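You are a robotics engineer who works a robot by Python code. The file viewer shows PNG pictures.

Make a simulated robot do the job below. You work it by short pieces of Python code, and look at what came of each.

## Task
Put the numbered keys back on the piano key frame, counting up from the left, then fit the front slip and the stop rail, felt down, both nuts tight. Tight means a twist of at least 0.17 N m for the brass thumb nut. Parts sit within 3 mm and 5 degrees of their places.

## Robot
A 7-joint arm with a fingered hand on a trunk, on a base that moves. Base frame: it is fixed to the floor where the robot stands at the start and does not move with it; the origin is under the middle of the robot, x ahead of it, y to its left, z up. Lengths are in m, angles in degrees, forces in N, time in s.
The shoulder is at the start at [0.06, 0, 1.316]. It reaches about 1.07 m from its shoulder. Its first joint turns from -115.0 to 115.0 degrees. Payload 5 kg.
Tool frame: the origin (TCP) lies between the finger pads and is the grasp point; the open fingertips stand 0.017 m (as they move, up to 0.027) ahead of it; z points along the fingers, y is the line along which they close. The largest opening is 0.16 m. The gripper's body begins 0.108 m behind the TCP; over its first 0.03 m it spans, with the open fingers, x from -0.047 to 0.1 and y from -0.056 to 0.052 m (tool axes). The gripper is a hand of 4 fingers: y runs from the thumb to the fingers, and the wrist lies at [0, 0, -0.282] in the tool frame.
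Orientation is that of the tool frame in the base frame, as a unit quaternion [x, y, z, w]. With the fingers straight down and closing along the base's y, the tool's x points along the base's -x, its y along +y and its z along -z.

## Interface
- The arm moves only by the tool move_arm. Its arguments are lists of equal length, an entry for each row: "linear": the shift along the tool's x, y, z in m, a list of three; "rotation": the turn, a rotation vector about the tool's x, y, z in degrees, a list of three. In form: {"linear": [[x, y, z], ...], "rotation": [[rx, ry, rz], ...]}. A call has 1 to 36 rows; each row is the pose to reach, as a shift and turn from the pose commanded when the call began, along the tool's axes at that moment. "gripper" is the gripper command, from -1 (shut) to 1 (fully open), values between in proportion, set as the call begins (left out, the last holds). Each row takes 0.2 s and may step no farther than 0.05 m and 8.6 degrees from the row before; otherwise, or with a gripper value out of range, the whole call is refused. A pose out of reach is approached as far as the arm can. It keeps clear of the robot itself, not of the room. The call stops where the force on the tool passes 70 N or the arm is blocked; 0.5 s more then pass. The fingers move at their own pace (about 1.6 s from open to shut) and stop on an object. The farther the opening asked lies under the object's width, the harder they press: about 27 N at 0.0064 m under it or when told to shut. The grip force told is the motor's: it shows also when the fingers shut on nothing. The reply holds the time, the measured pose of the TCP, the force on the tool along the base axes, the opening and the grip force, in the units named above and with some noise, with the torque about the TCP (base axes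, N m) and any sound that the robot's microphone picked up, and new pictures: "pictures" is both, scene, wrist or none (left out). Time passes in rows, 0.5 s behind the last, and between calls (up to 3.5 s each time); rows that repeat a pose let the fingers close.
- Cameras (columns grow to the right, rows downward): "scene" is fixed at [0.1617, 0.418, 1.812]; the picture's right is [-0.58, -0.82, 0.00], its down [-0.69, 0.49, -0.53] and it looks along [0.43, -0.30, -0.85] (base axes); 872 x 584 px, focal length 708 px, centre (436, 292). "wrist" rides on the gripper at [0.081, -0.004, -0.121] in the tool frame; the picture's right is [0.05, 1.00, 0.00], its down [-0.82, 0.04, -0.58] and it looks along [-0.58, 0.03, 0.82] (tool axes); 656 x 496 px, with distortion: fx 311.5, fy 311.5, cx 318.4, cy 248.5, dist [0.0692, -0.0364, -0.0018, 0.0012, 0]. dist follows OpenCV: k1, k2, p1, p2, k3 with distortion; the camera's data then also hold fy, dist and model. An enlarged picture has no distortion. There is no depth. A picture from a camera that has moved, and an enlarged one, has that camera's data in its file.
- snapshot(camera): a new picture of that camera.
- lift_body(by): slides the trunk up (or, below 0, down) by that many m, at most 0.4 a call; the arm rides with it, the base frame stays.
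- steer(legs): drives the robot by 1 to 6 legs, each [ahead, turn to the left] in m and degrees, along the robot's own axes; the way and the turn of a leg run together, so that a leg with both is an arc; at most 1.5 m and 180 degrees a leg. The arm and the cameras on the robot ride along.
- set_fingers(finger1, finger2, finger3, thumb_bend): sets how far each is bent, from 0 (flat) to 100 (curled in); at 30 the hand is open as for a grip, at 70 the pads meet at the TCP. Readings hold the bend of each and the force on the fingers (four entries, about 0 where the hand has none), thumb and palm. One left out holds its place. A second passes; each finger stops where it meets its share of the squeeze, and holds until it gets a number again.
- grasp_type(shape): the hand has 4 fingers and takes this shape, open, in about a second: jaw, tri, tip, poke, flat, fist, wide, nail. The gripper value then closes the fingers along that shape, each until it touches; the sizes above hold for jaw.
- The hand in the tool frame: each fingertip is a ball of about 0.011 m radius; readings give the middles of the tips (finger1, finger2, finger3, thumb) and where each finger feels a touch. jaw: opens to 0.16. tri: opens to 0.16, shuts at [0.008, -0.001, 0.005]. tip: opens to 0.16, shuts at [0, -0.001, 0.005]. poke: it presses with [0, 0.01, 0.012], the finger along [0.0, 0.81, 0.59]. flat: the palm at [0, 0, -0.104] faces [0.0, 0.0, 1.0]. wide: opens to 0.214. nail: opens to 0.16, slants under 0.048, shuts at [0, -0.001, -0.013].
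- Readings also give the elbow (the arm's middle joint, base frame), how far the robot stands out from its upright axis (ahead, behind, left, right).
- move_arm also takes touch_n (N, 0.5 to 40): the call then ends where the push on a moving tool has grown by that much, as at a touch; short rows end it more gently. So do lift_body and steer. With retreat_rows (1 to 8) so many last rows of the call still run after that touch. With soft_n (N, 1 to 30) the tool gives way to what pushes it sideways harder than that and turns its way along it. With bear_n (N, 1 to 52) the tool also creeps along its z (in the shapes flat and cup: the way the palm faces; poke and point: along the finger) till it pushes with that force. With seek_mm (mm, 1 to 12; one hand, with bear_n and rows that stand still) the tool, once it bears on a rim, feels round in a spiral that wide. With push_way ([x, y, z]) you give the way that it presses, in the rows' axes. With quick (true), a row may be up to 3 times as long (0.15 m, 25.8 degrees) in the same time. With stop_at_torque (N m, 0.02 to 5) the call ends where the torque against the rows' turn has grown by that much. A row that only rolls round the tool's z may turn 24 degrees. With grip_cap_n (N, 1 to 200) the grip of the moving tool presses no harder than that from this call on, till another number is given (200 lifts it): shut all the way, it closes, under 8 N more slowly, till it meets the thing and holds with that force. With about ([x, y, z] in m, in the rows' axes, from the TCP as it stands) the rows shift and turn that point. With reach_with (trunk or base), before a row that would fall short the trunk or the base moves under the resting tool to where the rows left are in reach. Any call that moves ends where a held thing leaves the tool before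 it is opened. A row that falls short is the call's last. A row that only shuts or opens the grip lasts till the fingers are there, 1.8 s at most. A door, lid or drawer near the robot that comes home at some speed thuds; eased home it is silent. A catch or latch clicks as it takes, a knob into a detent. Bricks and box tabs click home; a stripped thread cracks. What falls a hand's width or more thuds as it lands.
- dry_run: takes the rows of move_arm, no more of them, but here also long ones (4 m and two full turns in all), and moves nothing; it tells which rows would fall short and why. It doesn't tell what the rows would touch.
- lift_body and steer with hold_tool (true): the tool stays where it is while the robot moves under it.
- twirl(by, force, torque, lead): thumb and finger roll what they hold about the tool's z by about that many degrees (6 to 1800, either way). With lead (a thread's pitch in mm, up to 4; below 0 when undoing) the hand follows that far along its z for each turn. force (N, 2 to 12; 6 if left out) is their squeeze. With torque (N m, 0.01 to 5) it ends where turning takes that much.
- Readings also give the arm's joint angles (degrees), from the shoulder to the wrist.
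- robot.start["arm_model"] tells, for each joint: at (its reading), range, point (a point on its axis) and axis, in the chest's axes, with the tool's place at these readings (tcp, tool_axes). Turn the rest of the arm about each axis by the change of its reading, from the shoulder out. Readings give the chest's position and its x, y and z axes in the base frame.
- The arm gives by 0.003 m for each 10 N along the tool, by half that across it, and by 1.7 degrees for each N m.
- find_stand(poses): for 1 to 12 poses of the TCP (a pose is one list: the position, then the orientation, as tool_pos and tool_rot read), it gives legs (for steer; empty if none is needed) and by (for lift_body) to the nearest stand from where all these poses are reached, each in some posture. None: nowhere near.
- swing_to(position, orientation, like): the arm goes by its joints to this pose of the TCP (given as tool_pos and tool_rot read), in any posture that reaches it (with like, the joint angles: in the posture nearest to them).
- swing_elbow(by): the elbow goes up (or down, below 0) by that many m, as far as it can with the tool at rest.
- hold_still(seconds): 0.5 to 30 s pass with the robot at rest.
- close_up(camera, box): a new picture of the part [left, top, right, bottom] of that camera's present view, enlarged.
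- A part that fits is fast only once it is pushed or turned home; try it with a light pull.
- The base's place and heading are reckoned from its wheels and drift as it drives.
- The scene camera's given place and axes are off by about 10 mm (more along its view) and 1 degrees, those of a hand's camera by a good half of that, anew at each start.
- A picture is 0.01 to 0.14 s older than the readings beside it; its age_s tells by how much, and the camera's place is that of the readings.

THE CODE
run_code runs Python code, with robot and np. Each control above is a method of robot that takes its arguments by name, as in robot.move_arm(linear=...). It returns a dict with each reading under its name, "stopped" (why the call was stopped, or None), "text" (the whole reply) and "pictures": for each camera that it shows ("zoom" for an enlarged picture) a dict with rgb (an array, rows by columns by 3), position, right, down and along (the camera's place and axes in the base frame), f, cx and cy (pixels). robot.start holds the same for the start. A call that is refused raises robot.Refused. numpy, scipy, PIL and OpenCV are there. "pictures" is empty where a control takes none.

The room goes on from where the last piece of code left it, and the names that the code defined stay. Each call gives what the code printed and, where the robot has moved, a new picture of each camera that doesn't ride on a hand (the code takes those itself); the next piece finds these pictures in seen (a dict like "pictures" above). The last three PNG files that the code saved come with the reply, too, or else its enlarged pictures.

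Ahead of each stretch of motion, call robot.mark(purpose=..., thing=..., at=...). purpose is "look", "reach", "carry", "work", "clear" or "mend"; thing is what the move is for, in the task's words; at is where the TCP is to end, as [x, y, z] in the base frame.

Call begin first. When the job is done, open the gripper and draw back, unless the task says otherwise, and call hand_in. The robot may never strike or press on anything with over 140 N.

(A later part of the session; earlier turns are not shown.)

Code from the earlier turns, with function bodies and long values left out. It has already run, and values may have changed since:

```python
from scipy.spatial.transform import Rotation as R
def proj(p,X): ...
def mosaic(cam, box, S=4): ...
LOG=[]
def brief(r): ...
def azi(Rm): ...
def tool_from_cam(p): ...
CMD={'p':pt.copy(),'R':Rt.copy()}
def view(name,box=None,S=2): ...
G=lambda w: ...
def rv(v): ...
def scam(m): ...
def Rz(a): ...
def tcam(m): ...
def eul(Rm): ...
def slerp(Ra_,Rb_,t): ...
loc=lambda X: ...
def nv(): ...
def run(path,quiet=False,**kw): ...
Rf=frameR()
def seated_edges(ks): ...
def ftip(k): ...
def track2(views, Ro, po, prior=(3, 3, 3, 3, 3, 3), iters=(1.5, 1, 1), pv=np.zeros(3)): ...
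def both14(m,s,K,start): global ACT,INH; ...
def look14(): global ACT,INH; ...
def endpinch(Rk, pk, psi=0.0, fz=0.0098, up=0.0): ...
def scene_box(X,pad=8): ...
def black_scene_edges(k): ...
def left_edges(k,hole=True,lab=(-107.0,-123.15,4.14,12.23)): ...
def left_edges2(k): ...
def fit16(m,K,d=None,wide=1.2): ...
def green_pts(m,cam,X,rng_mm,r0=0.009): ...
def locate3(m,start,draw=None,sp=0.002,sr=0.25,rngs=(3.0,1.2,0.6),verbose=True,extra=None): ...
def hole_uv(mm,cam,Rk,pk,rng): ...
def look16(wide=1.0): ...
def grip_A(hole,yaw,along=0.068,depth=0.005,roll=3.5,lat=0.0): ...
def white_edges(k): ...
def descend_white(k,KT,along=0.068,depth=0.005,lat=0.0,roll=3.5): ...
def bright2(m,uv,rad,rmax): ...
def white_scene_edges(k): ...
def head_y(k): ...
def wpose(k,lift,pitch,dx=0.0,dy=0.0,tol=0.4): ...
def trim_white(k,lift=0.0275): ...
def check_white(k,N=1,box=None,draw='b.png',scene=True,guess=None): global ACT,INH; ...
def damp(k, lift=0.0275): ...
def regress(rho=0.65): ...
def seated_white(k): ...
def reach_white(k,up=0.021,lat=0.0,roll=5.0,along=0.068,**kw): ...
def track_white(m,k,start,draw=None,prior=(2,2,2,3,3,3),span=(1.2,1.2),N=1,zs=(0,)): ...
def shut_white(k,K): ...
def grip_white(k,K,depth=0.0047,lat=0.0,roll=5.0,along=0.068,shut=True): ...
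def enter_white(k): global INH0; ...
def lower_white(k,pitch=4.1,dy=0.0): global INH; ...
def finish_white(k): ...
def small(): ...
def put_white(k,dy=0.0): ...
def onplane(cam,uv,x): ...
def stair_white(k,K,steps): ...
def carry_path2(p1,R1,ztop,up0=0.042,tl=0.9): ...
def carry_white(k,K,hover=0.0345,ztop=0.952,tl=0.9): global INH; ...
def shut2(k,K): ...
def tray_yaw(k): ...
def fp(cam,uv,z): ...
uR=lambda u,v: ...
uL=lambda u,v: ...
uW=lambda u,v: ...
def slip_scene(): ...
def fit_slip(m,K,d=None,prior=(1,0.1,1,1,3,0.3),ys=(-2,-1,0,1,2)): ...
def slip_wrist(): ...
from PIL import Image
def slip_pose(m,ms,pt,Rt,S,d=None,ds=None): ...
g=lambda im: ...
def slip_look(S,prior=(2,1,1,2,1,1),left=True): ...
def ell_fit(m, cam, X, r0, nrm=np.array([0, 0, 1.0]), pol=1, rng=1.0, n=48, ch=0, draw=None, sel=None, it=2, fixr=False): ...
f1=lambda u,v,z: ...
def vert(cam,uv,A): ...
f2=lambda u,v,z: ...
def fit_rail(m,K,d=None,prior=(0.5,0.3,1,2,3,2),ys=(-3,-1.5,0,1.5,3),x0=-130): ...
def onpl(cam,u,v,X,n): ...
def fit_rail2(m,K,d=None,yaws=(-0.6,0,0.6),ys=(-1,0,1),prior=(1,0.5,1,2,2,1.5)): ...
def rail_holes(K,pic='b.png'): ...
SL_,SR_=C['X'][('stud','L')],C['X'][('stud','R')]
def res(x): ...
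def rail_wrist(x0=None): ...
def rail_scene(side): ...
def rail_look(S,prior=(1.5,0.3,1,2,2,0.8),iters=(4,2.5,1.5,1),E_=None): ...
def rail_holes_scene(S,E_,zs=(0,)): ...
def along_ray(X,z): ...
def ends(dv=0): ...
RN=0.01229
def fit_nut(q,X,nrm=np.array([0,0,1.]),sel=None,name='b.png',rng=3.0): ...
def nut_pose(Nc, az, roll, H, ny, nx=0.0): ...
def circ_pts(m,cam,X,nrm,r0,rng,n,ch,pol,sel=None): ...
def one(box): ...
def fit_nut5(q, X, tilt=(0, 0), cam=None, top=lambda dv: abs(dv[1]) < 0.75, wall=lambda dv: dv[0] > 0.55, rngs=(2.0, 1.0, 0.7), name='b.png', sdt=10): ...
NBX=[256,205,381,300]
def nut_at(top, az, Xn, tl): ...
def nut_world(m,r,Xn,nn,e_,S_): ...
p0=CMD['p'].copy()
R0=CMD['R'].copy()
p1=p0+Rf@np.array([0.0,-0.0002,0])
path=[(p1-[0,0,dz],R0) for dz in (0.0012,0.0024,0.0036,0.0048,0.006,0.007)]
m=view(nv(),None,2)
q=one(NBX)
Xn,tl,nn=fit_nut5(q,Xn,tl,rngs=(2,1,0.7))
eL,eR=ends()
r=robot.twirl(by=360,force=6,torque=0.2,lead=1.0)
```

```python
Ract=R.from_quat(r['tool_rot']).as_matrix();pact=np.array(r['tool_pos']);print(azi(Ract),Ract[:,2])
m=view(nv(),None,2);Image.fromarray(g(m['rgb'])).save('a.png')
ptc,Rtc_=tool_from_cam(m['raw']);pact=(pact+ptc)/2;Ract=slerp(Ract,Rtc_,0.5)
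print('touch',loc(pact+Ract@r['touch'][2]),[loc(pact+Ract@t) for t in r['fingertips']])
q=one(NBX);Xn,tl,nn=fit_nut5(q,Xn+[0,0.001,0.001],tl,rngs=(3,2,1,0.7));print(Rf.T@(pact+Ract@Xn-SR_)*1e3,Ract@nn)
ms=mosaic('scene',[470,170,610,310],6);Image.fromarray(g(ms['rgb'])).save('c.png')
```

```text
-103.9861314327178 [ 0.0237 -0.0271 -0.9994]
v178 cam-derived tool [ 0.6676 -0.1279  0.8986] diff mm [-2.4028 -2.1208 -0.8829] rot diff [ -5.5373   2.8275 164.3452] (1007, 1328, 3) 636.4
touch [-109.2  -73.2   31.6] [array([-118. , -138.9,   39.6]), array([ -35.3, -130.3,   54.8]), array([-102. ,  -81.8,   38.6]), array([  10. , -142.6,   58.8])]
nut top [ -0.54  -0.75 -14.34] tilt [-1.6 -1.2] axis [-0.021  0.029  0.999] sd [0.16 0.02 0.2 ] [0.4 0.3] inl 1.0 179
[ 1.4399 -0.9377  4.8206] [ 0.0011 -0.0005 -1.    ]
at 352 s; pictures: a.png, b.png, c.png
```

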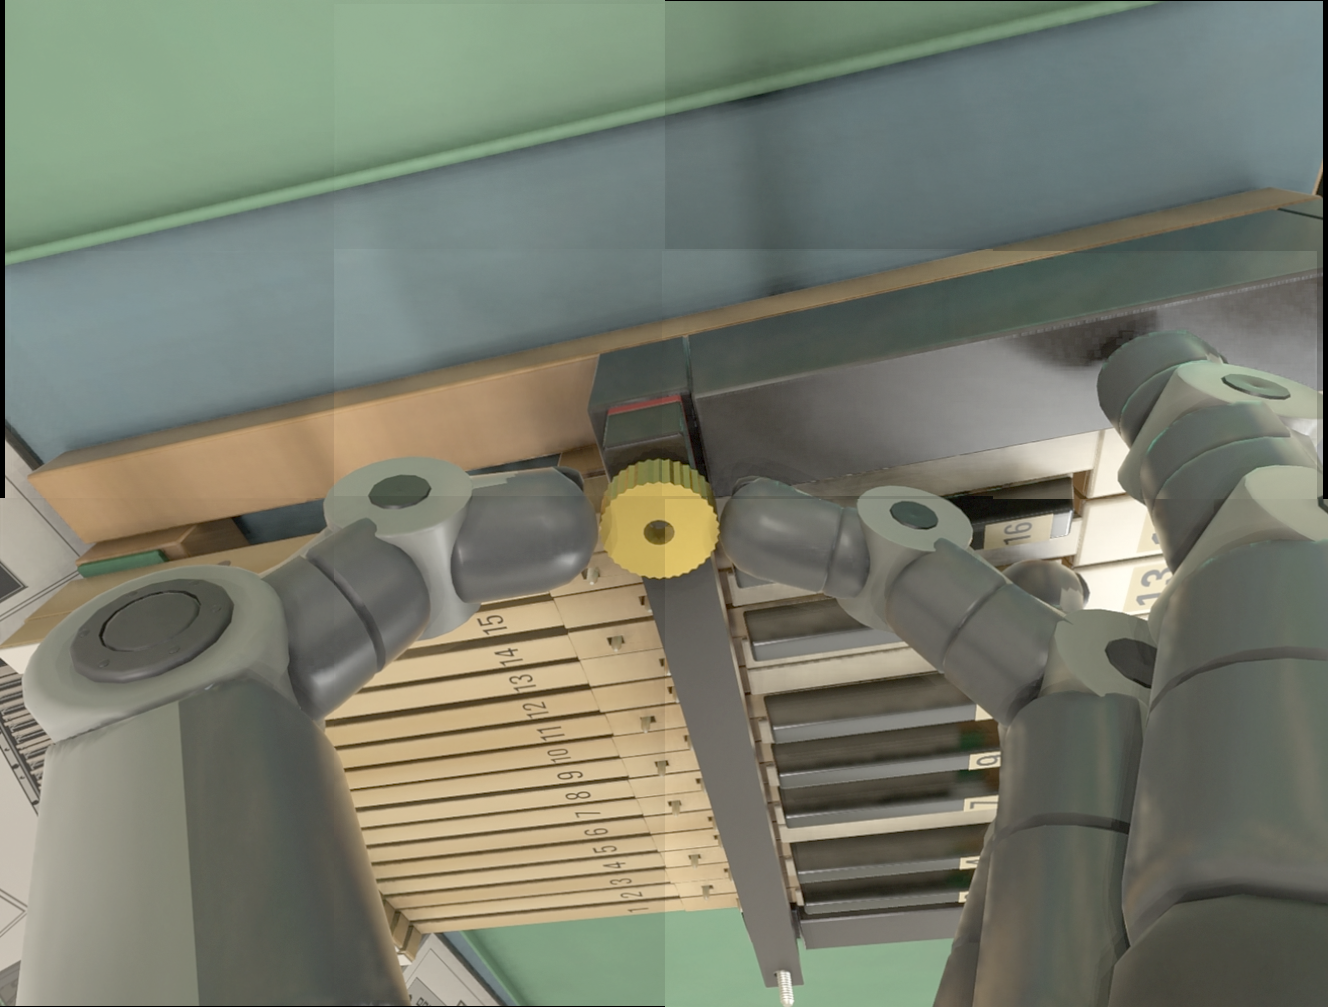

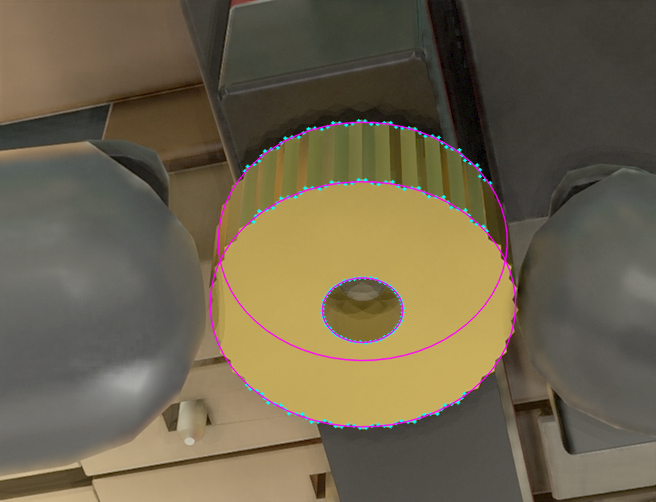

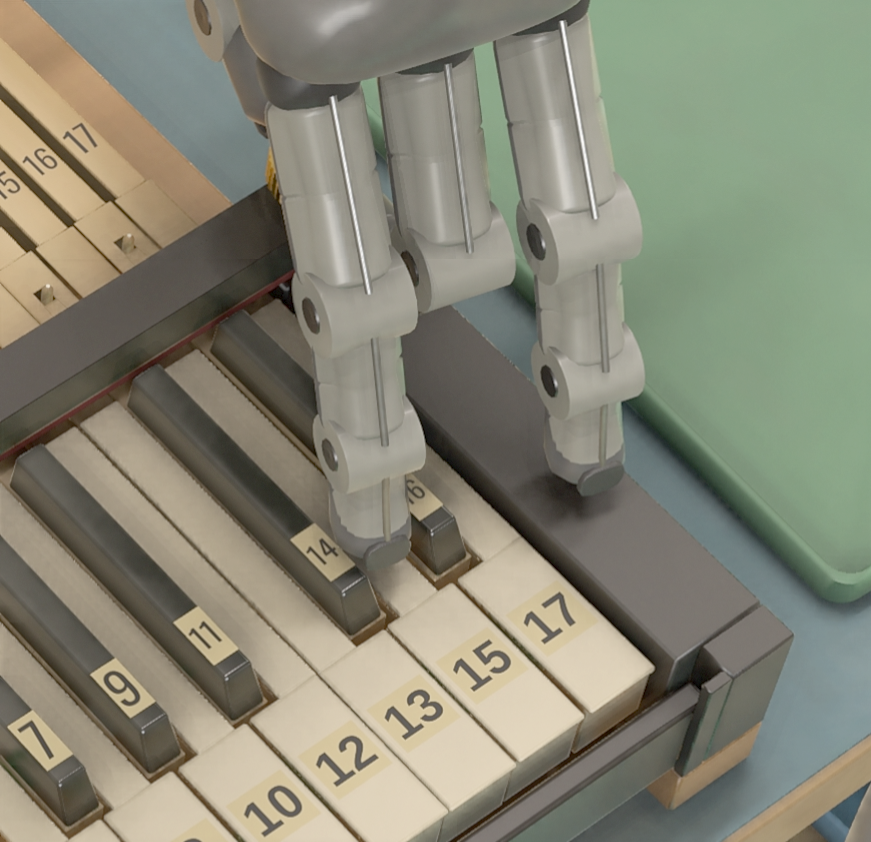

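```python
CMD['p'],CMD['R']=pact.copy(),Ract.copy()
def on_axis(Xn,nn,ztop,turn=0.0,xy=(0,0)):
    # tool pose with its z on the nut's axis and the nut's top ztop ahead of the TCP
    v=np.cross([0,0,1.],nn);Rn_=CMD['R']@rv(v/max(np.linalg.norm(v),1e-9)*np.arcsin(min(1,np.linalg.norm(v))))@Rz(turn)
    return CMD['p']+CMD['R']@Xn-Rn_@np.array([xy[0],xy[1],ztop]),Rn_
p1,R1=on_axis(Xn,nn,0.0145,turn=-3);print(p1,R1[:,2],azi(R1))
robot.mark(purpose='mend',thing='thumb nut',at=[float(v) for v in p1])
p0=CMD['p'].copy();R0=CMD['R'].copy()
path=[(p0+(p1-p0)*t,slerp(R0,R1,s)) for t,s in((0.15,0.4),(0.55,0.8),(1,1))]
r=run(path,pictures='none');print(r.get('touch'),r['bend'])
r=robot.grasp_type(shape='tip');brief(r);print(r.get("joints allow a turn about the tool's z of"))
ms=mosaic('scene',[470,170,610,310],6);Image.fromarray(g(ms['rgb'])).save('c.png')
```

```text
[ 0.6681 -0.1267  0.928 ] [ 0.0011 -0.0005 -1.    ] -100.93750767777112
t 352.9 cmd [ 0.6681 -0.1267  0.928 ] -100.94 rows 3 pos [0.6671, -0.1265, 0.9286] F [0.4, 0.0, -0.2] T [-0.03, -0.01, -0.01] w 0.0246 ff [0.0, 0.1, 0.1, 0.0, 0.0, 0.0] J7 122.7 {}
None [2.0, 69.0, 2.0, 54.0]
t 353.8 stop None pos [0.6674, -0.1264, 0.9287] rot [-0.631, 0.776, 0.0, -0.001] F [-0.8, -0.1, 0.2] T [0.0, -0.01, 0.03] w 0.159 gf 0.0
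  J [-41.4, 57.0, -32.3, 113.0, 54.6, 34.7, 122.8] chest [0.1445, -0.0267, 1.3589] ff [0.0, 0.0, 0.1, 0.0, 0.1, 0.0] tips [[0.0299, 0.1247, -0.0151], [0.001, 0.0886, 0.0072], [-0.0303, 0.1241, -0.0143], [-0.0003, -0.089, 0.0045]] {}
None
at 354 s; pictures: scene, c.png
```

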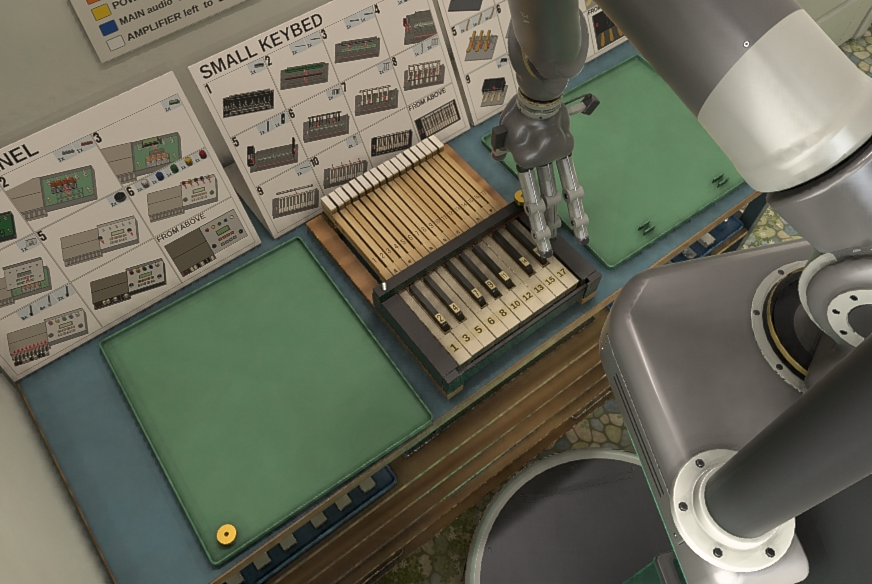

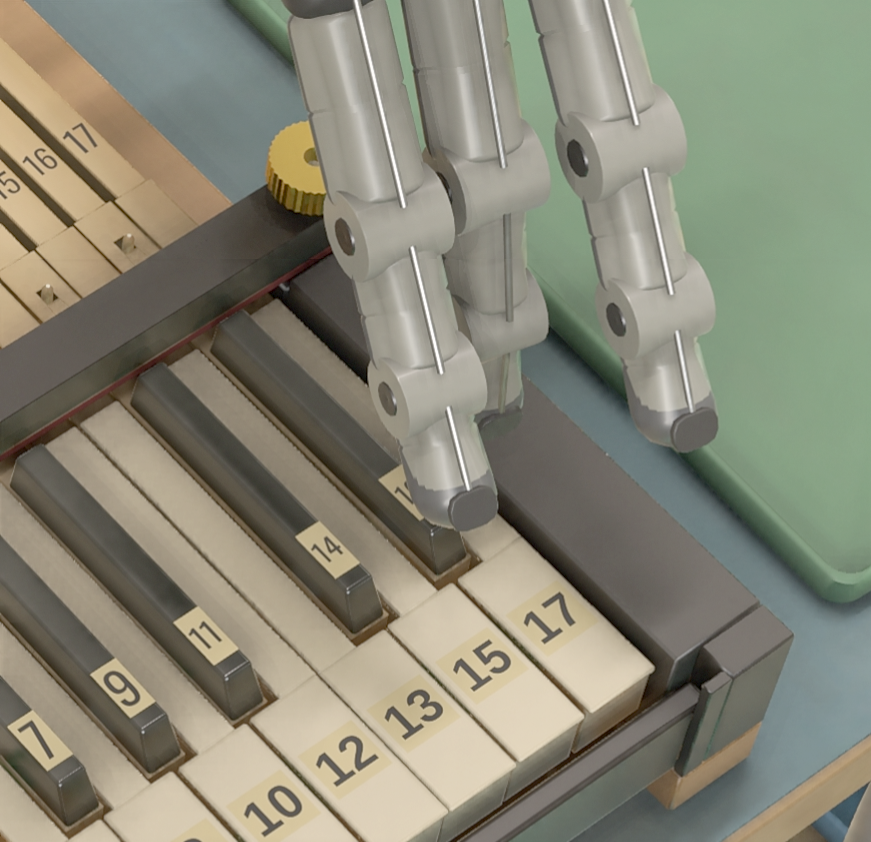

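```python
def roll_rows(total,step=24.0,ease=True):
    s=np.sign(total);T=abs(total);n=int(np.ceil((T+(step*0.9 if ease else 0))/step-1e-9))
    v=np.ones(n)
    if ease and n>=3: v[0]=0.6;v[-1]=0.5
    return list(s*np.cumsum(v)/v.sum()*T)
for T in (-360,-400,-450,-500,60,100):
    a=roll_rows(T);print(T,len(a),robot.dry_run(linear=[[0,0,0]]*len(a),rotation=[[0,0,float(x)] for x in a])['text'].split('\n')[0])
print(LOG[-1][2].get("joints allow a turn about the tool's z of"))
```

```text
-360 16 every row is in reach
-400 18 every row is in reach
Traceback (most recent call last):
  File "code228", line 7, in <module>
    a=roll_rows(T);print(T,len(a),robot.dry_run(linear=[[0,0,0]]*len(a),rotation=[[0,0,float(x)] for x in a])['text'].split('\n')[0])
                                  ~~~~~~~~~~~~~^^^^^^^^^^^^^^^^^^^^^^^^^^^^^^^^^^^^^^^^^^^^^^^^^^^^^^^^^^^^^^
Refused: -414.65968586387436 is not a number from -400 to 400
at 354 s; pictures: scene
```

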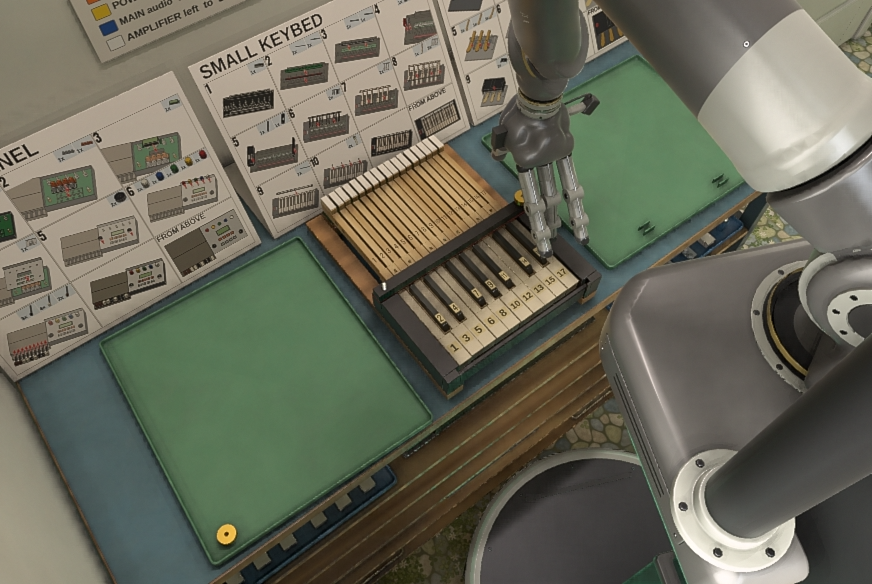

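```python
def spin(total,dz=0.0,dxy=(0,0),quiet=False,step=24.0,lead_rows=0,**kw):
    # pure roll about the tool's z, then (or first) a few mixed rows for the shift
    tail=[];sh=np.array([dxy[0],dxy[1],dz])
    if np.abs(sh).max()>0:
        s=np.sign(total);a=roll_rows(total-s*12,step);a=list(np.array(a));L=[[0,0,0]]*len(a)
        for t,da in((0.55,7.5),(1.0,12)): a.append(total-s*12+s*da);L.append(list(sh*t))
    else:
        a=roll_rows(total,step);L=[[0,0,0]]*len(a)
    r=robot.move_arm(linear=[[float(v) for v in l] for l in L],rotation=[[0,0,float(x)] for x in a],pictures='none',**kw)
    if r['stopped'] is None: CMD['p']=CMD['p']+CMD['R']@sh;CMD['R']=CMD['R']@Rz(total)
    else:
        print('STOPPED',r['stopped']);Rm_=R.from_quat(r['tool_rot']).as_matrix();D=CMD['R'].T@Rm_;CMD['R']=CMD['R']@Rz(np.degrees(np.arctan2(D[1,0],D[0,0])))
    LOG.append((CMD['p'].copy(),CMD['R'].copy(),{k:v for k,v in r.items() if k!='pictures'}))
    print('t',r['time_s'],'az',round(azi(CMD['R']),1),'pos',r['tool_pos'],'F',r['contact_force'],'T',r['wrist_torque'],'w',r['grip_width'],'ff',r['finger forces'],'bend',r['bend'],'J',r['joint angles'],{k:v for k,v in r.items() if k not in robot.start and k not in('text','touch',"joints allow a turn about the tool's z of")})
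    return r
robot.mark(purpose='work',thing='thumb nut',at=[float(v) for v in CMD['p']-[0,0,0.012]])
r=spin(-390,dz=0.0115,gripper=G(0.032));print(r['fingertips'])
NBT=[256,185,381,280]
q=one(NBT);Xn,tl,nn=fit_nut5(q,np.array([0,0,0.003]),(0,0),rngs=(3.5,2,1,0.7),top=lambda dv:abs(dv[1])<0.85)
def nut_height(S_,k):
    e_=ends()[k];cam=scam(e_);dd=g(e_['rgb']);Image.fromarray(dd).save('c.png');return e_
e_=nut_height(SR_,1)
```

```text
t 358.1 az -70.9 pos [0.6677, -0.1279, 0.9153] F [0.3, -0.2, -0.6] T [-0.02, 0.02, -0.01] w 0.0322 ff [0.0, 0.0, 0.0, 0.0, 0.0, 0.0] bend [1.0, 62.0, 2.0, 62.0] J [15.1, 59.0, 32.5, 112.2, -75.0, 34.8, -164.3] {}
[[0.0299, 0.1247, -0.0151], [-0.0003, 0.0255, 0.0055], [-0.0298, 0.1248, -0.0147], [0.0, -0.0286, 0.0036]]
nut top [-0.45 -0.27  2.37] tilt [-0.1 -0. ] axis [-0.     0.002  1.   ] sd [0.15 0.02 0.23] [0.4 0.3] inl 1.0 195
at 358 s; pictures: scene, b.png, c.png
```

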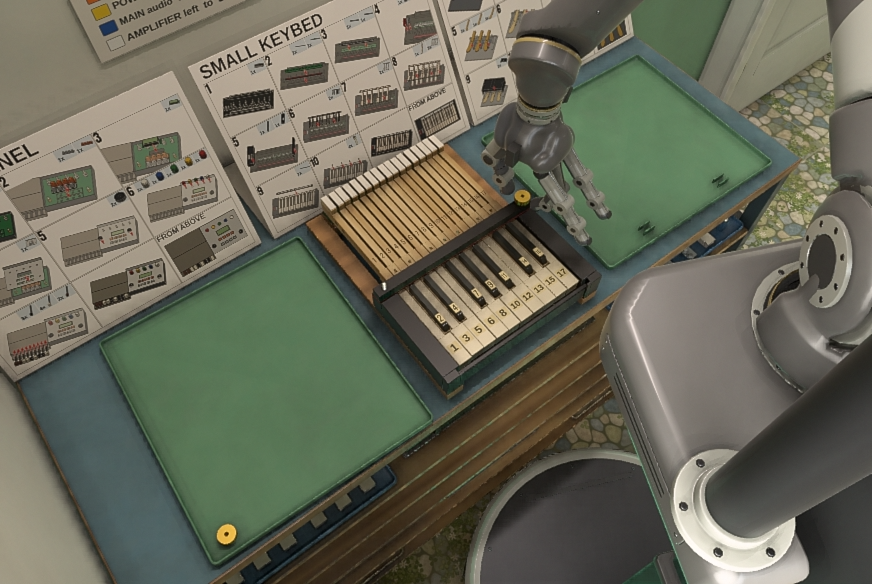

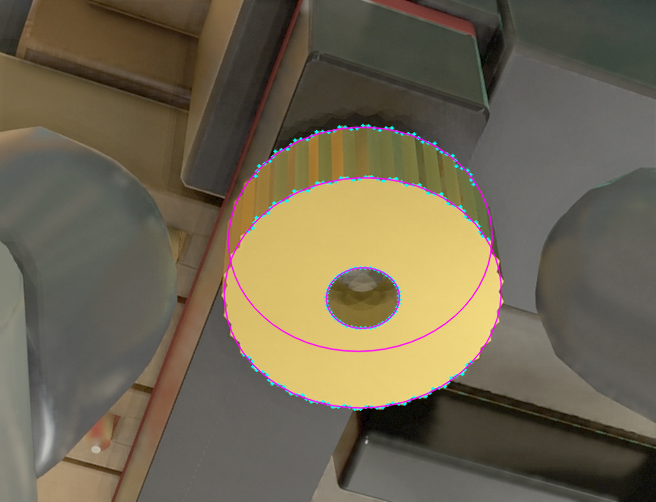

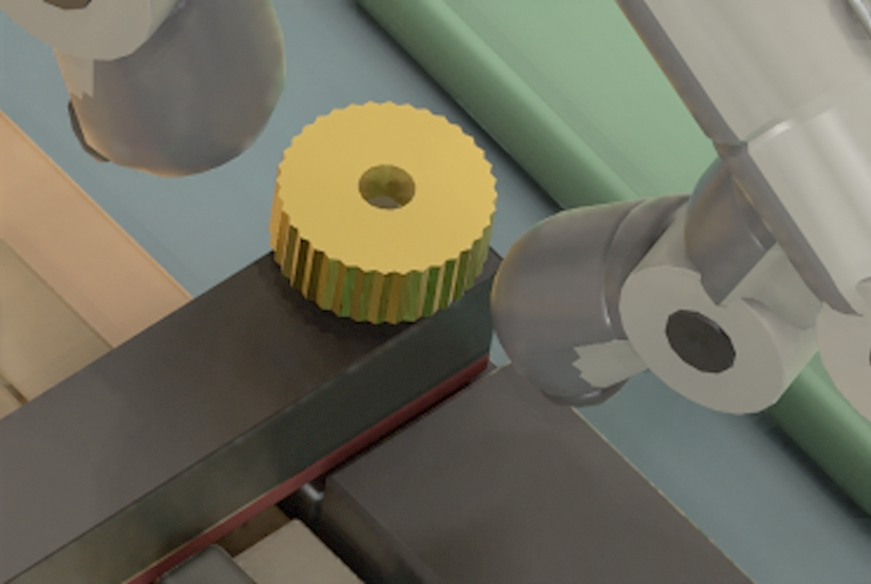

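```python
def nut_z(k,z0,name='c.png'):
    S_=(SL_,SR_)[k];e_=ends()[k];cam=scam(e_);dd=g(e_['rgb']);X=S_+[0,0,z0*1e-3]
    try:
        o=ell_fit(e_,cam,X,RN,pol=-1,rng=1.2,n=111,ch=0,it=1,fixr=True,sel=lambda dv:dv@(cam['position']-X)<0)
        o=ell_fit(e_,cam,o[0],0.00324,pol=0,rng=0.6,ch=0,it=2,draw=dd,fixr=True)
        zs=np.linspace(-3,8,1101)*1e-3;u=proj(cam,o[0]);e=[np.linalg.norm(proj(cam,S_+[0,0,z])-u) for z in zs];z=zs[np.argmin(e)]*1e3;print('nut top over stud tip %.2f mm (miss %.1f px, res %.2f)'%(z,min(e),o[2]))
    except Exception as ex: print('hidden',ex);z=None
    Image.fromarray(dd).save(name);return z
z_=nut_z(1,4.7)
def stroke(total,step=24.0,**kw):
    a=[0.0]+roll_rows(total,step)
    r=robot.move_arm(linear=[[0.0,0.0,0.0]]*len(a),rotation=[[0,0,float(x)] for x in a],pictures='none',**kw)
    if r['stopped'] is None: CMD['R']=CMD['R']@Rz(total)
    else:
        print('STOPPED',r['stopped']);Rm_=R.from_quat(r['tool_rot']).as_matrix();D=CMD['R'].T@Rm_;CMD['R']=CMD['R']@Rz(np.degrees(np.arctan2(D[1,0],D[0,0])))
    LOG.append((CMD['p'].copy(),CMD['R'].copy(),{k:v for k,v in r.items() if k!='pictures'}))
    print('t',r['time_s'],'az',round(azi(CMD['R']),1),'pos',r['tool_pos'],'F',r['contact_force'],'T',r['wrist_torque'],'w',r['grip_width'],'ff',r['finger forces'],'bend',r['bend'],'J',r['joint angles'],r.get('touch'),{k:v for k,v in r.items() if k not in robot.start and k not in('text','touch',"joints allow a turn about the tool's z of")})
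    return r
robot.mark(purpose='work',thing='thumb nut',at=[float(v) for v in CMD['p']])
r=stroke(390,gripper=-1,grip_cap_n=6,stop_at_torque=0.15)
q=one(NBT);Xn,tl,nn=fit_nut5(q,Xn+[0,0,0.001],(0,0),rngs=(3,2,1,0.7))
z_=nut_z(1,3.7)
```

```text
nut top over stud tip 4.35 mm (miss 1.1 px, res 0.02)
t 362.8 az -100.9 pos [0.6672, -0.1277, 0.9155] F [-0.9, -0.8, -1.0] T [-0.02, -0.01, 0.03] w 0.0189 ff [0.0, 5.2, 0.0, 0.0, 4.2, 0.0] bend [28.0, 65.0, 27.0, 65.0] J [-39.4, 57.9, -30.0, 112.3, 55.7, 32.6, 122.3] [None, [-0.0017, 0.0112, 0.006], None, [0.0018, -0.0104, 0.007]] {}
nut top [-0.13 -0.37  3.55] tilt [-0.4  0. ] axis [0.    0.006 1.   ] sd [0.15 0.02 0.24] [0.4 0.3] inl 0.99 178
code178:21: RuntimeWarning: invalid value encountered in scalar divide
  q=(rs[lo:hi+1]*wv[lo:hi+1]).sum()/wv[lo:hi+1].sum();P.append([q*np.cos(a),q*np.sin(a)]);W.append(gr[i])
hidden Residuals are not finite in the initial point.
at 363 s; pictures: scene, b.png, c.png
```

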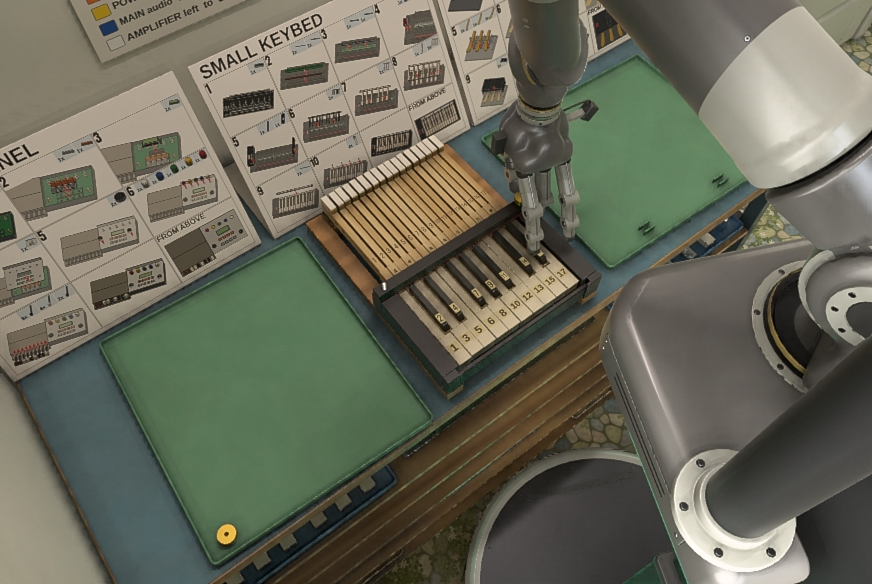

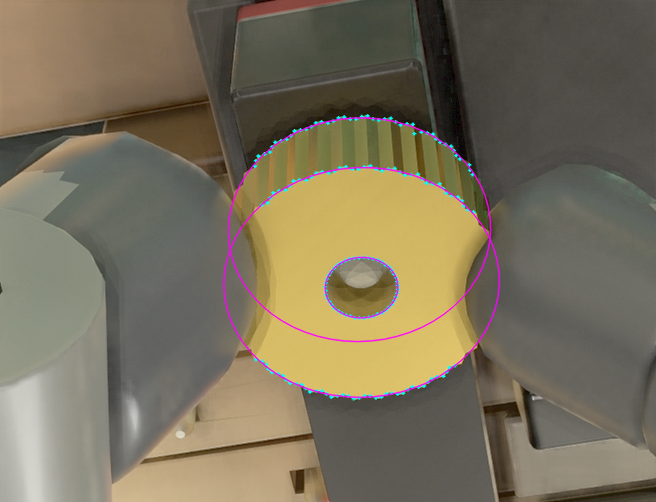

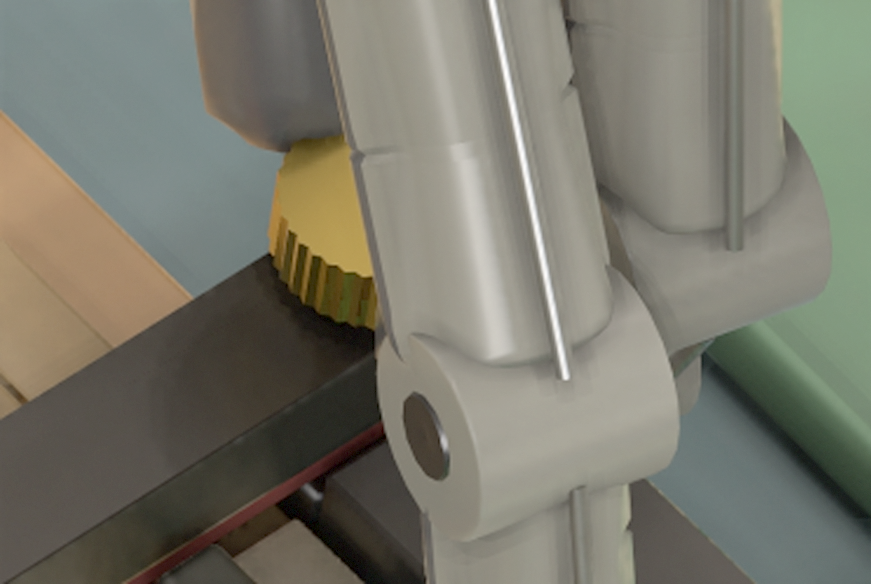

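```python
def stroke(total,step=24.0,sh=(0,0,0),**kw):
    a=[0.0]+roll_rows(total,step);sh=[float(v) for v in sh]
    r=robot.move_arm(linear=[sh]*len(a),rotation=[[0,0,float(x)] for x in a],pictures='none',**kw)
    CMD['p']=CMD['p']+CMD['R']@np.array(sh)
    if r['stopped'] is None: CMD['R']=CMD['R']@Rz(total)
    else:
        print('STOPPED',r['stopped']);Rm_=R.from_quat(r['tool_rot']).as_matrix();D=CMD['R'].T@Rm_;CMD['R']=CMD['R']@Rz(np.degrees(np.arctan2(D[1,0],D[0,0])))
    LOG.append((CMD['p'].copy(),CMD['R'].copy(),{k:v for k,v in r.items() if k!='pictures'}))
    print('t',r['time_s'],'az',round(azi(CMD['R']),1),'pos',r['tool_pos'],'F',r['contact_force'],'T',r['wrist_torque'],'w',r['grip_width'],'ff',r['finger forces'],'bend',r['bend'],'J',r['joint angles'],r.get('touch'),{k:v for k,v in r.items() if k not in robot.start and k not in('text','touch',"joints allow a turn about the tool's z of")})
    return r
def nut_z(k,z0,name='c.png'):
    S_=(SL_,SR_)[k];e_=ends()[k];cam=scam(e_);dd=g(e_['rgb']);X=S_+[0,0,z0*1e-3]
    try:
        o=ell_fit(e_,cam,X,RN,pol=-1,rng=1.5,n=111,ch=0,it=1,fixr=True,sel=lambda dv:dv@(cam['position']-X)<0)
        o=ell_fit(e_,cam,o[0],0.00324,pol=0,rng=0.6,ch=0,it=2,draw=dd,fixr=True)
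        zs=np.linspace(-3,8,1101)*1e-3;u=proj(cam,o[0]);e=[np.linalg.norm(proj(cam,S_+[0,0,z])-u) for z in zs];z=zs[np.argmin(e)]*1e3;print('nut top over stud tip %.2f mm (miss %.1f px, res %.2f)'%(z,min(e),o[2]))
    except Exception as ex: print('hidden');z=None
    Image.fromarray(dd).save(name);return z
r=stroke(-390,gripper=G(0.031))
q=one(NBT);Xn,tl,nn=fit_nut5(q,Xn,(0,0),rngs=(3,2,1,0.7));z_=nut_z(1,3.3)
assert r['stopped'] is None and np.hypot(*Xn[:2])<0.002 and z_ is not None and z_<3.8
dz=np.clip((z_+53.6+Xn[2]*1e3)-59.7,-1,1.5)*1e-3;print('dz',dz)
r=stroke(390,sh=(Xn[0]*0.6,Xn[1]*0.6,dz),gripper=-1,stop_at_torque=0.15)
q=one(NBT);Xn,tl,nn=fit_nut5(q,Xn*[0.4,0.4,1]+[0,0,0.001-dz],(0,0),rngs=(3,2,1,0.7))
```

```text
t 367.9 az -70.9 pos [0.6674, -0.1278, 0.9154] F [-1.0, -0.3, 0.1] T [-0.02, 0.02, 0.02] w 0.029 ff [0.0, 0.0, 0.1, 0.0, 0.0, 0.0] bend [2.0, 62.0, 1.0, 62.0] J [14.9, 59.0, 32.4, 112.1, -75.4, 35.0, -163.7] None {}
nut top [-0.2  -0.54  3.53] tilt [ 0.1 -0.1] axis [-0.002 -0.002  1.   ] sd [0.15 0.02 0.23] [0.4 0.3] inl 0.97 177
nut top over stud tip 3.25 mm (miss 1.0 px, res 0.02)
dz 0.0006763303211897025
t 372.7 az -100.9 pos [0.6673, -0.1259, 0.9152] F [-2.1, -0.3, -0.6] T [-0.01, 0.0, 0.04] w 0.0198 ff [0.0, 5.4, 0.0, 0.0, 3.5, 0.0] bend [27.0, 66.0, 28.0, 65.0] J [-38.8, 57.7, -29.3, 112.3, 55.2, 32.1, 123.1] [None, [0.0001, 0.0112, 0.0061], None, [0.0004, -0.0101, 0.0059]] {}
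nut top [ 0.25 -0.32  3.67] tilt [-0.3  0.1] axis [0.001 0.005 1.   ] sd [0.15 0.02 0.23] [0.4 0.3] inl 1.0 179
at 373 s; pictures: scene, c.png, b.png
```

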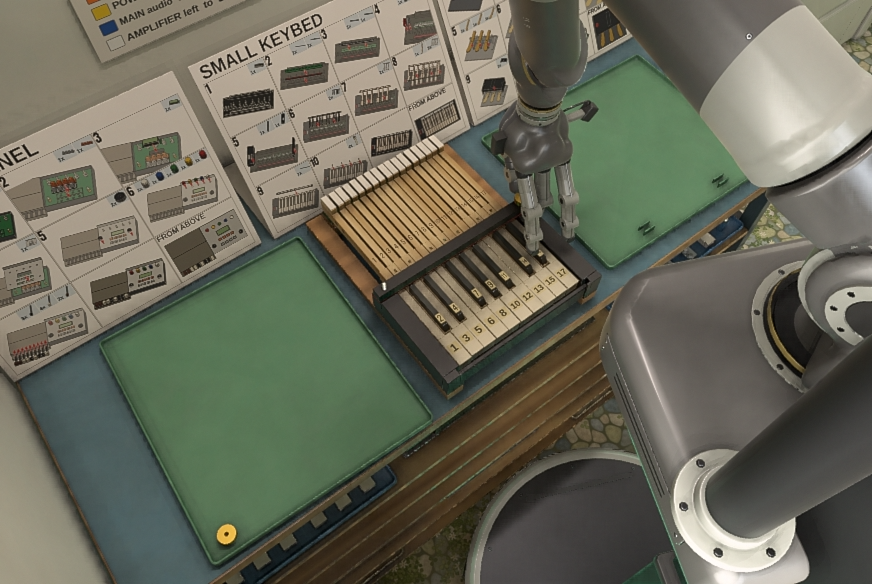

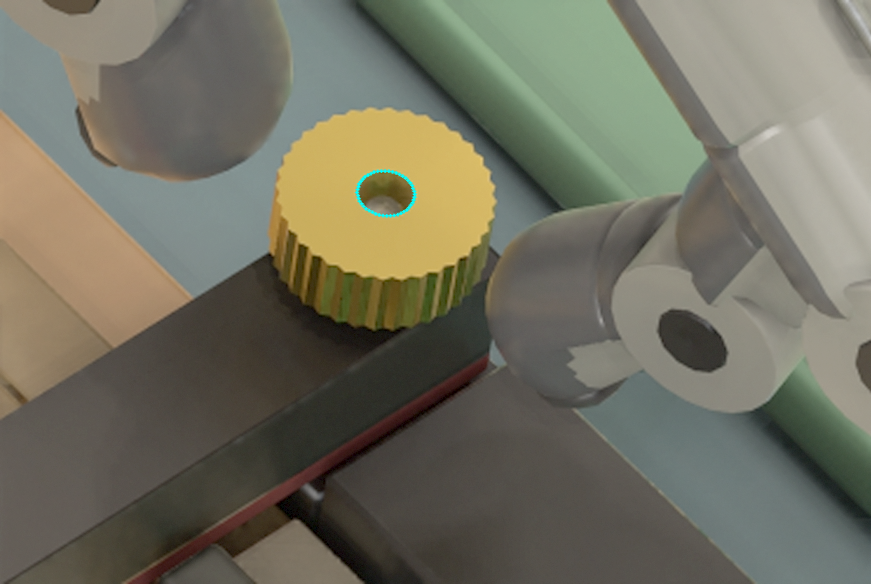

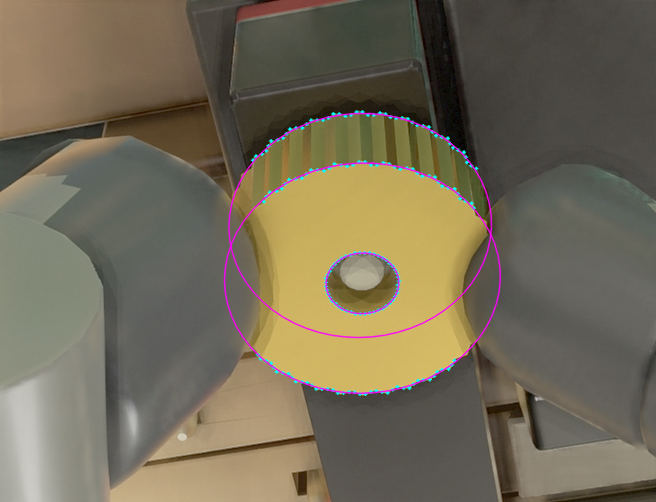

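```python
def cycle(k,zexp,T=390,back=None,tq=0.12,zt=59.7):
    global Xn,tl,nn,z_
    r=stroke(-(back or T),gripper=G(0.031))
    q=one(NBT);Xn,tl,nn=fit_nut5(q,Xn,(0,0),rngs=(3,2,1,0.7));z_=nut_z(k,zexp)
    assert r['stopped'] is None and np.hypot(*Xn[:2])<0.002 and z_ is not None and abs(z_-zexp)<0.5
    dz=np.clip((z_+53.6+Xn[2]*1e3)-zt,-1.5,1.5)*1e-3;print('dz',dz)
    r=stroke(T,sh=(Xn[0]*0.6,Xn[1]*0.6,dz),gripper=-1,stop_at_torque=tq)
    q=one(NBT);Xn,tl,nn=fit_nut5(q,Xn*[0.4,0.4,1]+[0,0,0.001-dz],(0,0),rngs=(3,2,1,0.7));return r
r=cycle(1,2.17)
```

```text
t 377.8 az -70.9 pos [0.6675, -0.1261, 0.9155] F [0.6, -0.3, -0.2] T [0.01, 0.0, 0.0] w 0.0296 ff [0.0, 0.0, 0.0, 0.0, 0.0, 0.0] bend [1.0, 62.0, 1.0, 62.0] J [15.6, 59.3, 33.1, 112.2, -76.1, 35.4, -163.8] None {}
nut top [-0.05 -0.38  4.08] tilt [-0.  -0.1] axis [-0.002  0.001  1.   ] sd [0.15 0.02 0.24] [0.4 0.3] inl 0.98 179
nut top over stud tip 2.21 mm (miss 1.1 px, res 0.02)
dz 0.00019021554193324164
t 382.6 az -100.9 pos [0.6676, -0.126, 0.9155] F [-2.2, -2.0, 0.2] T [-0.03, 0.0, 0.07] w 0.0177 ff [0.0, 6.9, 0.0, 0.0, 5.4, 0.1] bend [27.0, 65.0, 26.0, 65.0] J [-38.5, 57.6, -29.0, 112.0, 53.7, 32.2, 124.1] [None, [-0.0021, 0.0121, 0.0067], None, [0.001, -0.0115, 0.0063]] {}
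nut top [ 0.13 -0.03  5.08] tilt [0.4 0.2] axis [ 0.004 -0.006  1.   ] sd [0.15 0.02 0.23] [0.4 0.3] inl 1.0 179
at 383 s; pictures: scene, c.png, b.png
```

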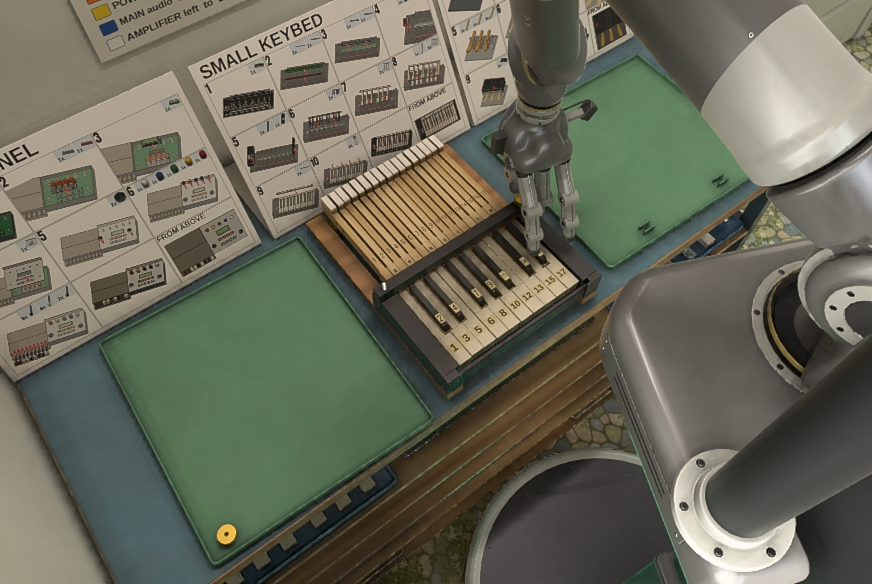

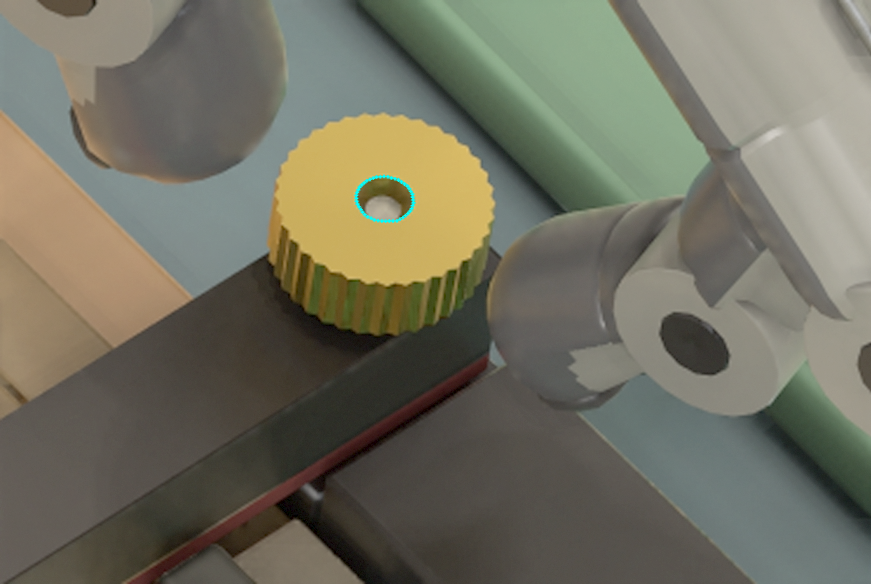

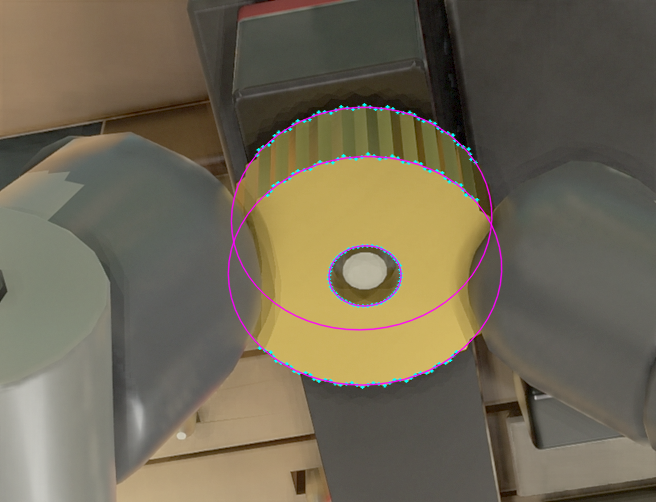

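```python
def turn(total,step=6.0,still=0,**kw):
    n=int(np.ceil(abs(total)/step));a=list(np.linspace(0,total,n+1)[1:])+[total]*still
    r=robot.move_arm(linear=[[0.0,0.0,0.0]]*len(a),rotation=[[0,0,float(x)] for x in a],pictures='none',**kw)
    if r['stopped'] is None: CMD['R']=CMD['R']@Rz(total)
    else:
        print('STOPPED',r['stopped']);Rm_=R.from_quat(r['tool_rot']).as_matrix();D=CMD['R'].T@Rm_;CMD['R']=CMD['R']@Rz(np.degrees(np.arctan2(D[1,0],D[0,0])))
    LOG.append((CMD['p'].copy(),CMD['R'].copy(),{k:v for k,v in r.items() if k!='pictures'}))
    print('t',r['time_s'],'az',round(azi(CMD['R']),1),'pos',r['tool_pos'],'F',r['contact_force'],'T',r['wrist_torque'],'w',r['grip_width'],'ff',r['finger forces'],'bend',r['bend'],'J',r['joint angles'],r.get('touch'),{k:v for k,v in r.items() if k not in robot.start and k not in('text','touch',"joints allow a turn about the tool's z of")})
    return r
def knurl(q,Xn,nn):
    # phase of the knurl round the top rim in the tool frame (count, degrees)
    tc=tcam(q);P=circ_pts(q,tc,Xn,nn,RN,0.7,720,0,0,lambda dv:dv[0]<-0.6)
    Q=np.array([onpl(tc,u,v,Xn,nn) for u,v in P])-Xn;a=np.arctan2(Q[:,1],Q[:,0]);rr=np.hypot(Q[:,0],Q[:,1]);rr=rr-np.polyval(np.polyfit(np.unwrap(a),rr,2),np.unwrap(a))
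    best=max(range(28,48),key=lambda n:abs((rr*np.exp(1j*n*a)).sum()));c=(rr*np.exp(1j*best*(a-np.pi))).sum();return best,round(np.degrees(np.angle(c))/best,2)
print(knurl(q,Xn,nn) if 'q' in globals() else '')
q=one(NBT);print(knurl(q,Xn,nn))
r=turn(30,7.5,stop_at_torque=0.08)
q=one(NBT);Xn,tl,nn=fit_nut5(q,Xn,(0,0),rngs=(2,1,0.7));print(knurl(q,Xn,nn))
```

```text
(38, np.float64(1.36))
(36, np.float64(-2.12))
t 383.7 az -130.9 pos [0.6671, -0.1264, 0.9169] F [-1.1, -0.9, 0.0] T [0.0, -0.06, 0.11] w 0.0178 ff [0.0, 7.0, 0.0, 0.0, 6.5, 0.0] bend [27.0, 65.0, 26.0, 65.0] J [-43.8, 60.4, -35.3, 112.1, 59.9, 37.7, 147.8] [None, [0.0001, 0.0116, 0.0072], None, [0.0004, -0.0119, 0.0063]] {}
nut top [ 0.55 -0.16  5.57] tilt [-0.1  0.1] axis [0.002 0.002 1.   ] sd [0.15 0.02 0.23] [0.4 0.3] inl 0.99 179
(36, np.float64(1.33))
at 384 s; pictures: scene, b.png
```

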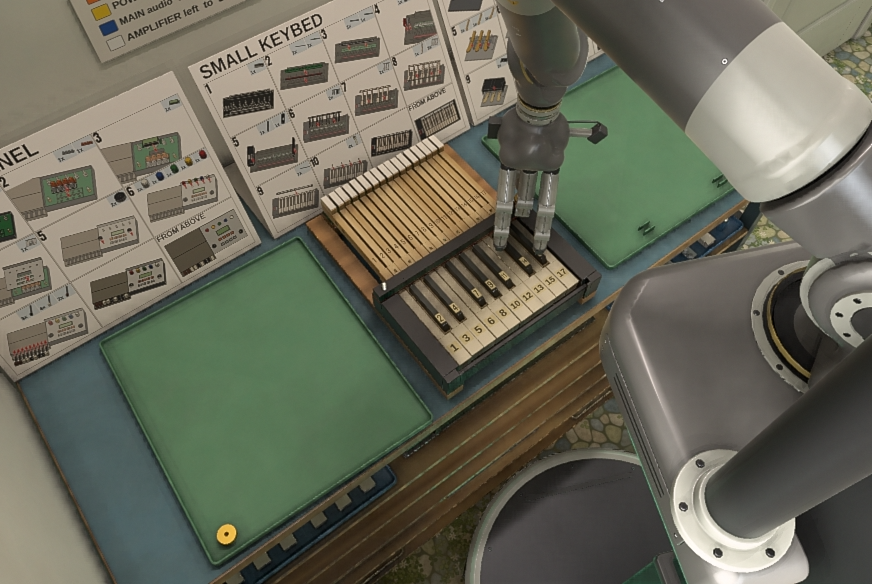

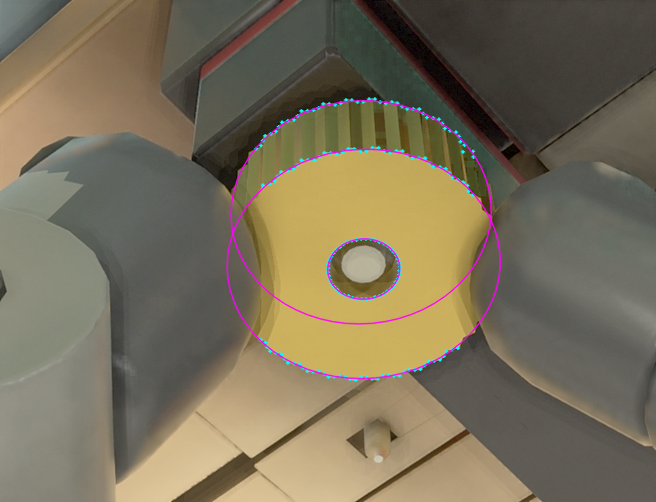

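```python
def rewind(total,sh,width=0.031):
    s=np.sign(total);a=[0.0]+roll_rows(total-s*8);L=[[0.0]*3]*len(a);sh=np.array(sh,float)
    for t,da in((0.55,5),(1.0,8)): a.append(total-s*8+s*da);L.append([float(v) for v in sh*t])
    r=robot.move_arm(linear=L,rotation=[[0,0,float(x)] for x in a],gripper=G(width),pictures='none')
    assert r['stopped'] is None,r['stopped']
    CMD['p']=CMD['p']+CMD['R']@sh;CMD['R']=CMD['R']@Rz(total)
    LOG.append((CMD['p'].copy(),CMD['R'].copy(),{k:v for k,v in r.items() if k!='pictures'}))
    print('t',r['time_s'],'az',round(azi(CMD['R']),1),'pos',r['tool_pos'],'F',r['contact_force'],'T',r['wrist_torque'],'w',r['grip_width'],'ff',r['finger forces'],r.get('touch'));return r
r=rewind(-82,(0.0003,0,Xn[2]-0.0011))
q=one(NBT);Xn,tl,nn=fit_nut5(q,np.array([0,0,0.001]),(0,0),rngs=(3,2,1,0.7));z_=nut_z(1,1.1);print(knurl(q,Xn,nn))
```

```text
t 386.4 az -48.9 pos [0.6678, -0.1261, 0.9105] F [0.0, -0.5, 0.0] T [0.0, 0.01, -0.04] w 0.0311 ff [0.1, 0.1, 0.0, 0.0, 0.0, 0.0] None
nut top [-0.16 -0.05  0.91] tilt [-0.2 -0.1] axis [-0.001  0.004  1.   ] sd [0.15 0.02 0.22] [0.4 0.3] inl 1.0 179
nut top over stud tip 1.15 mm (miss 1.1 px, res 0.01)
(36, np.float64(2.83))
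at 386 s; pictures: scene, b.png, c.png
```

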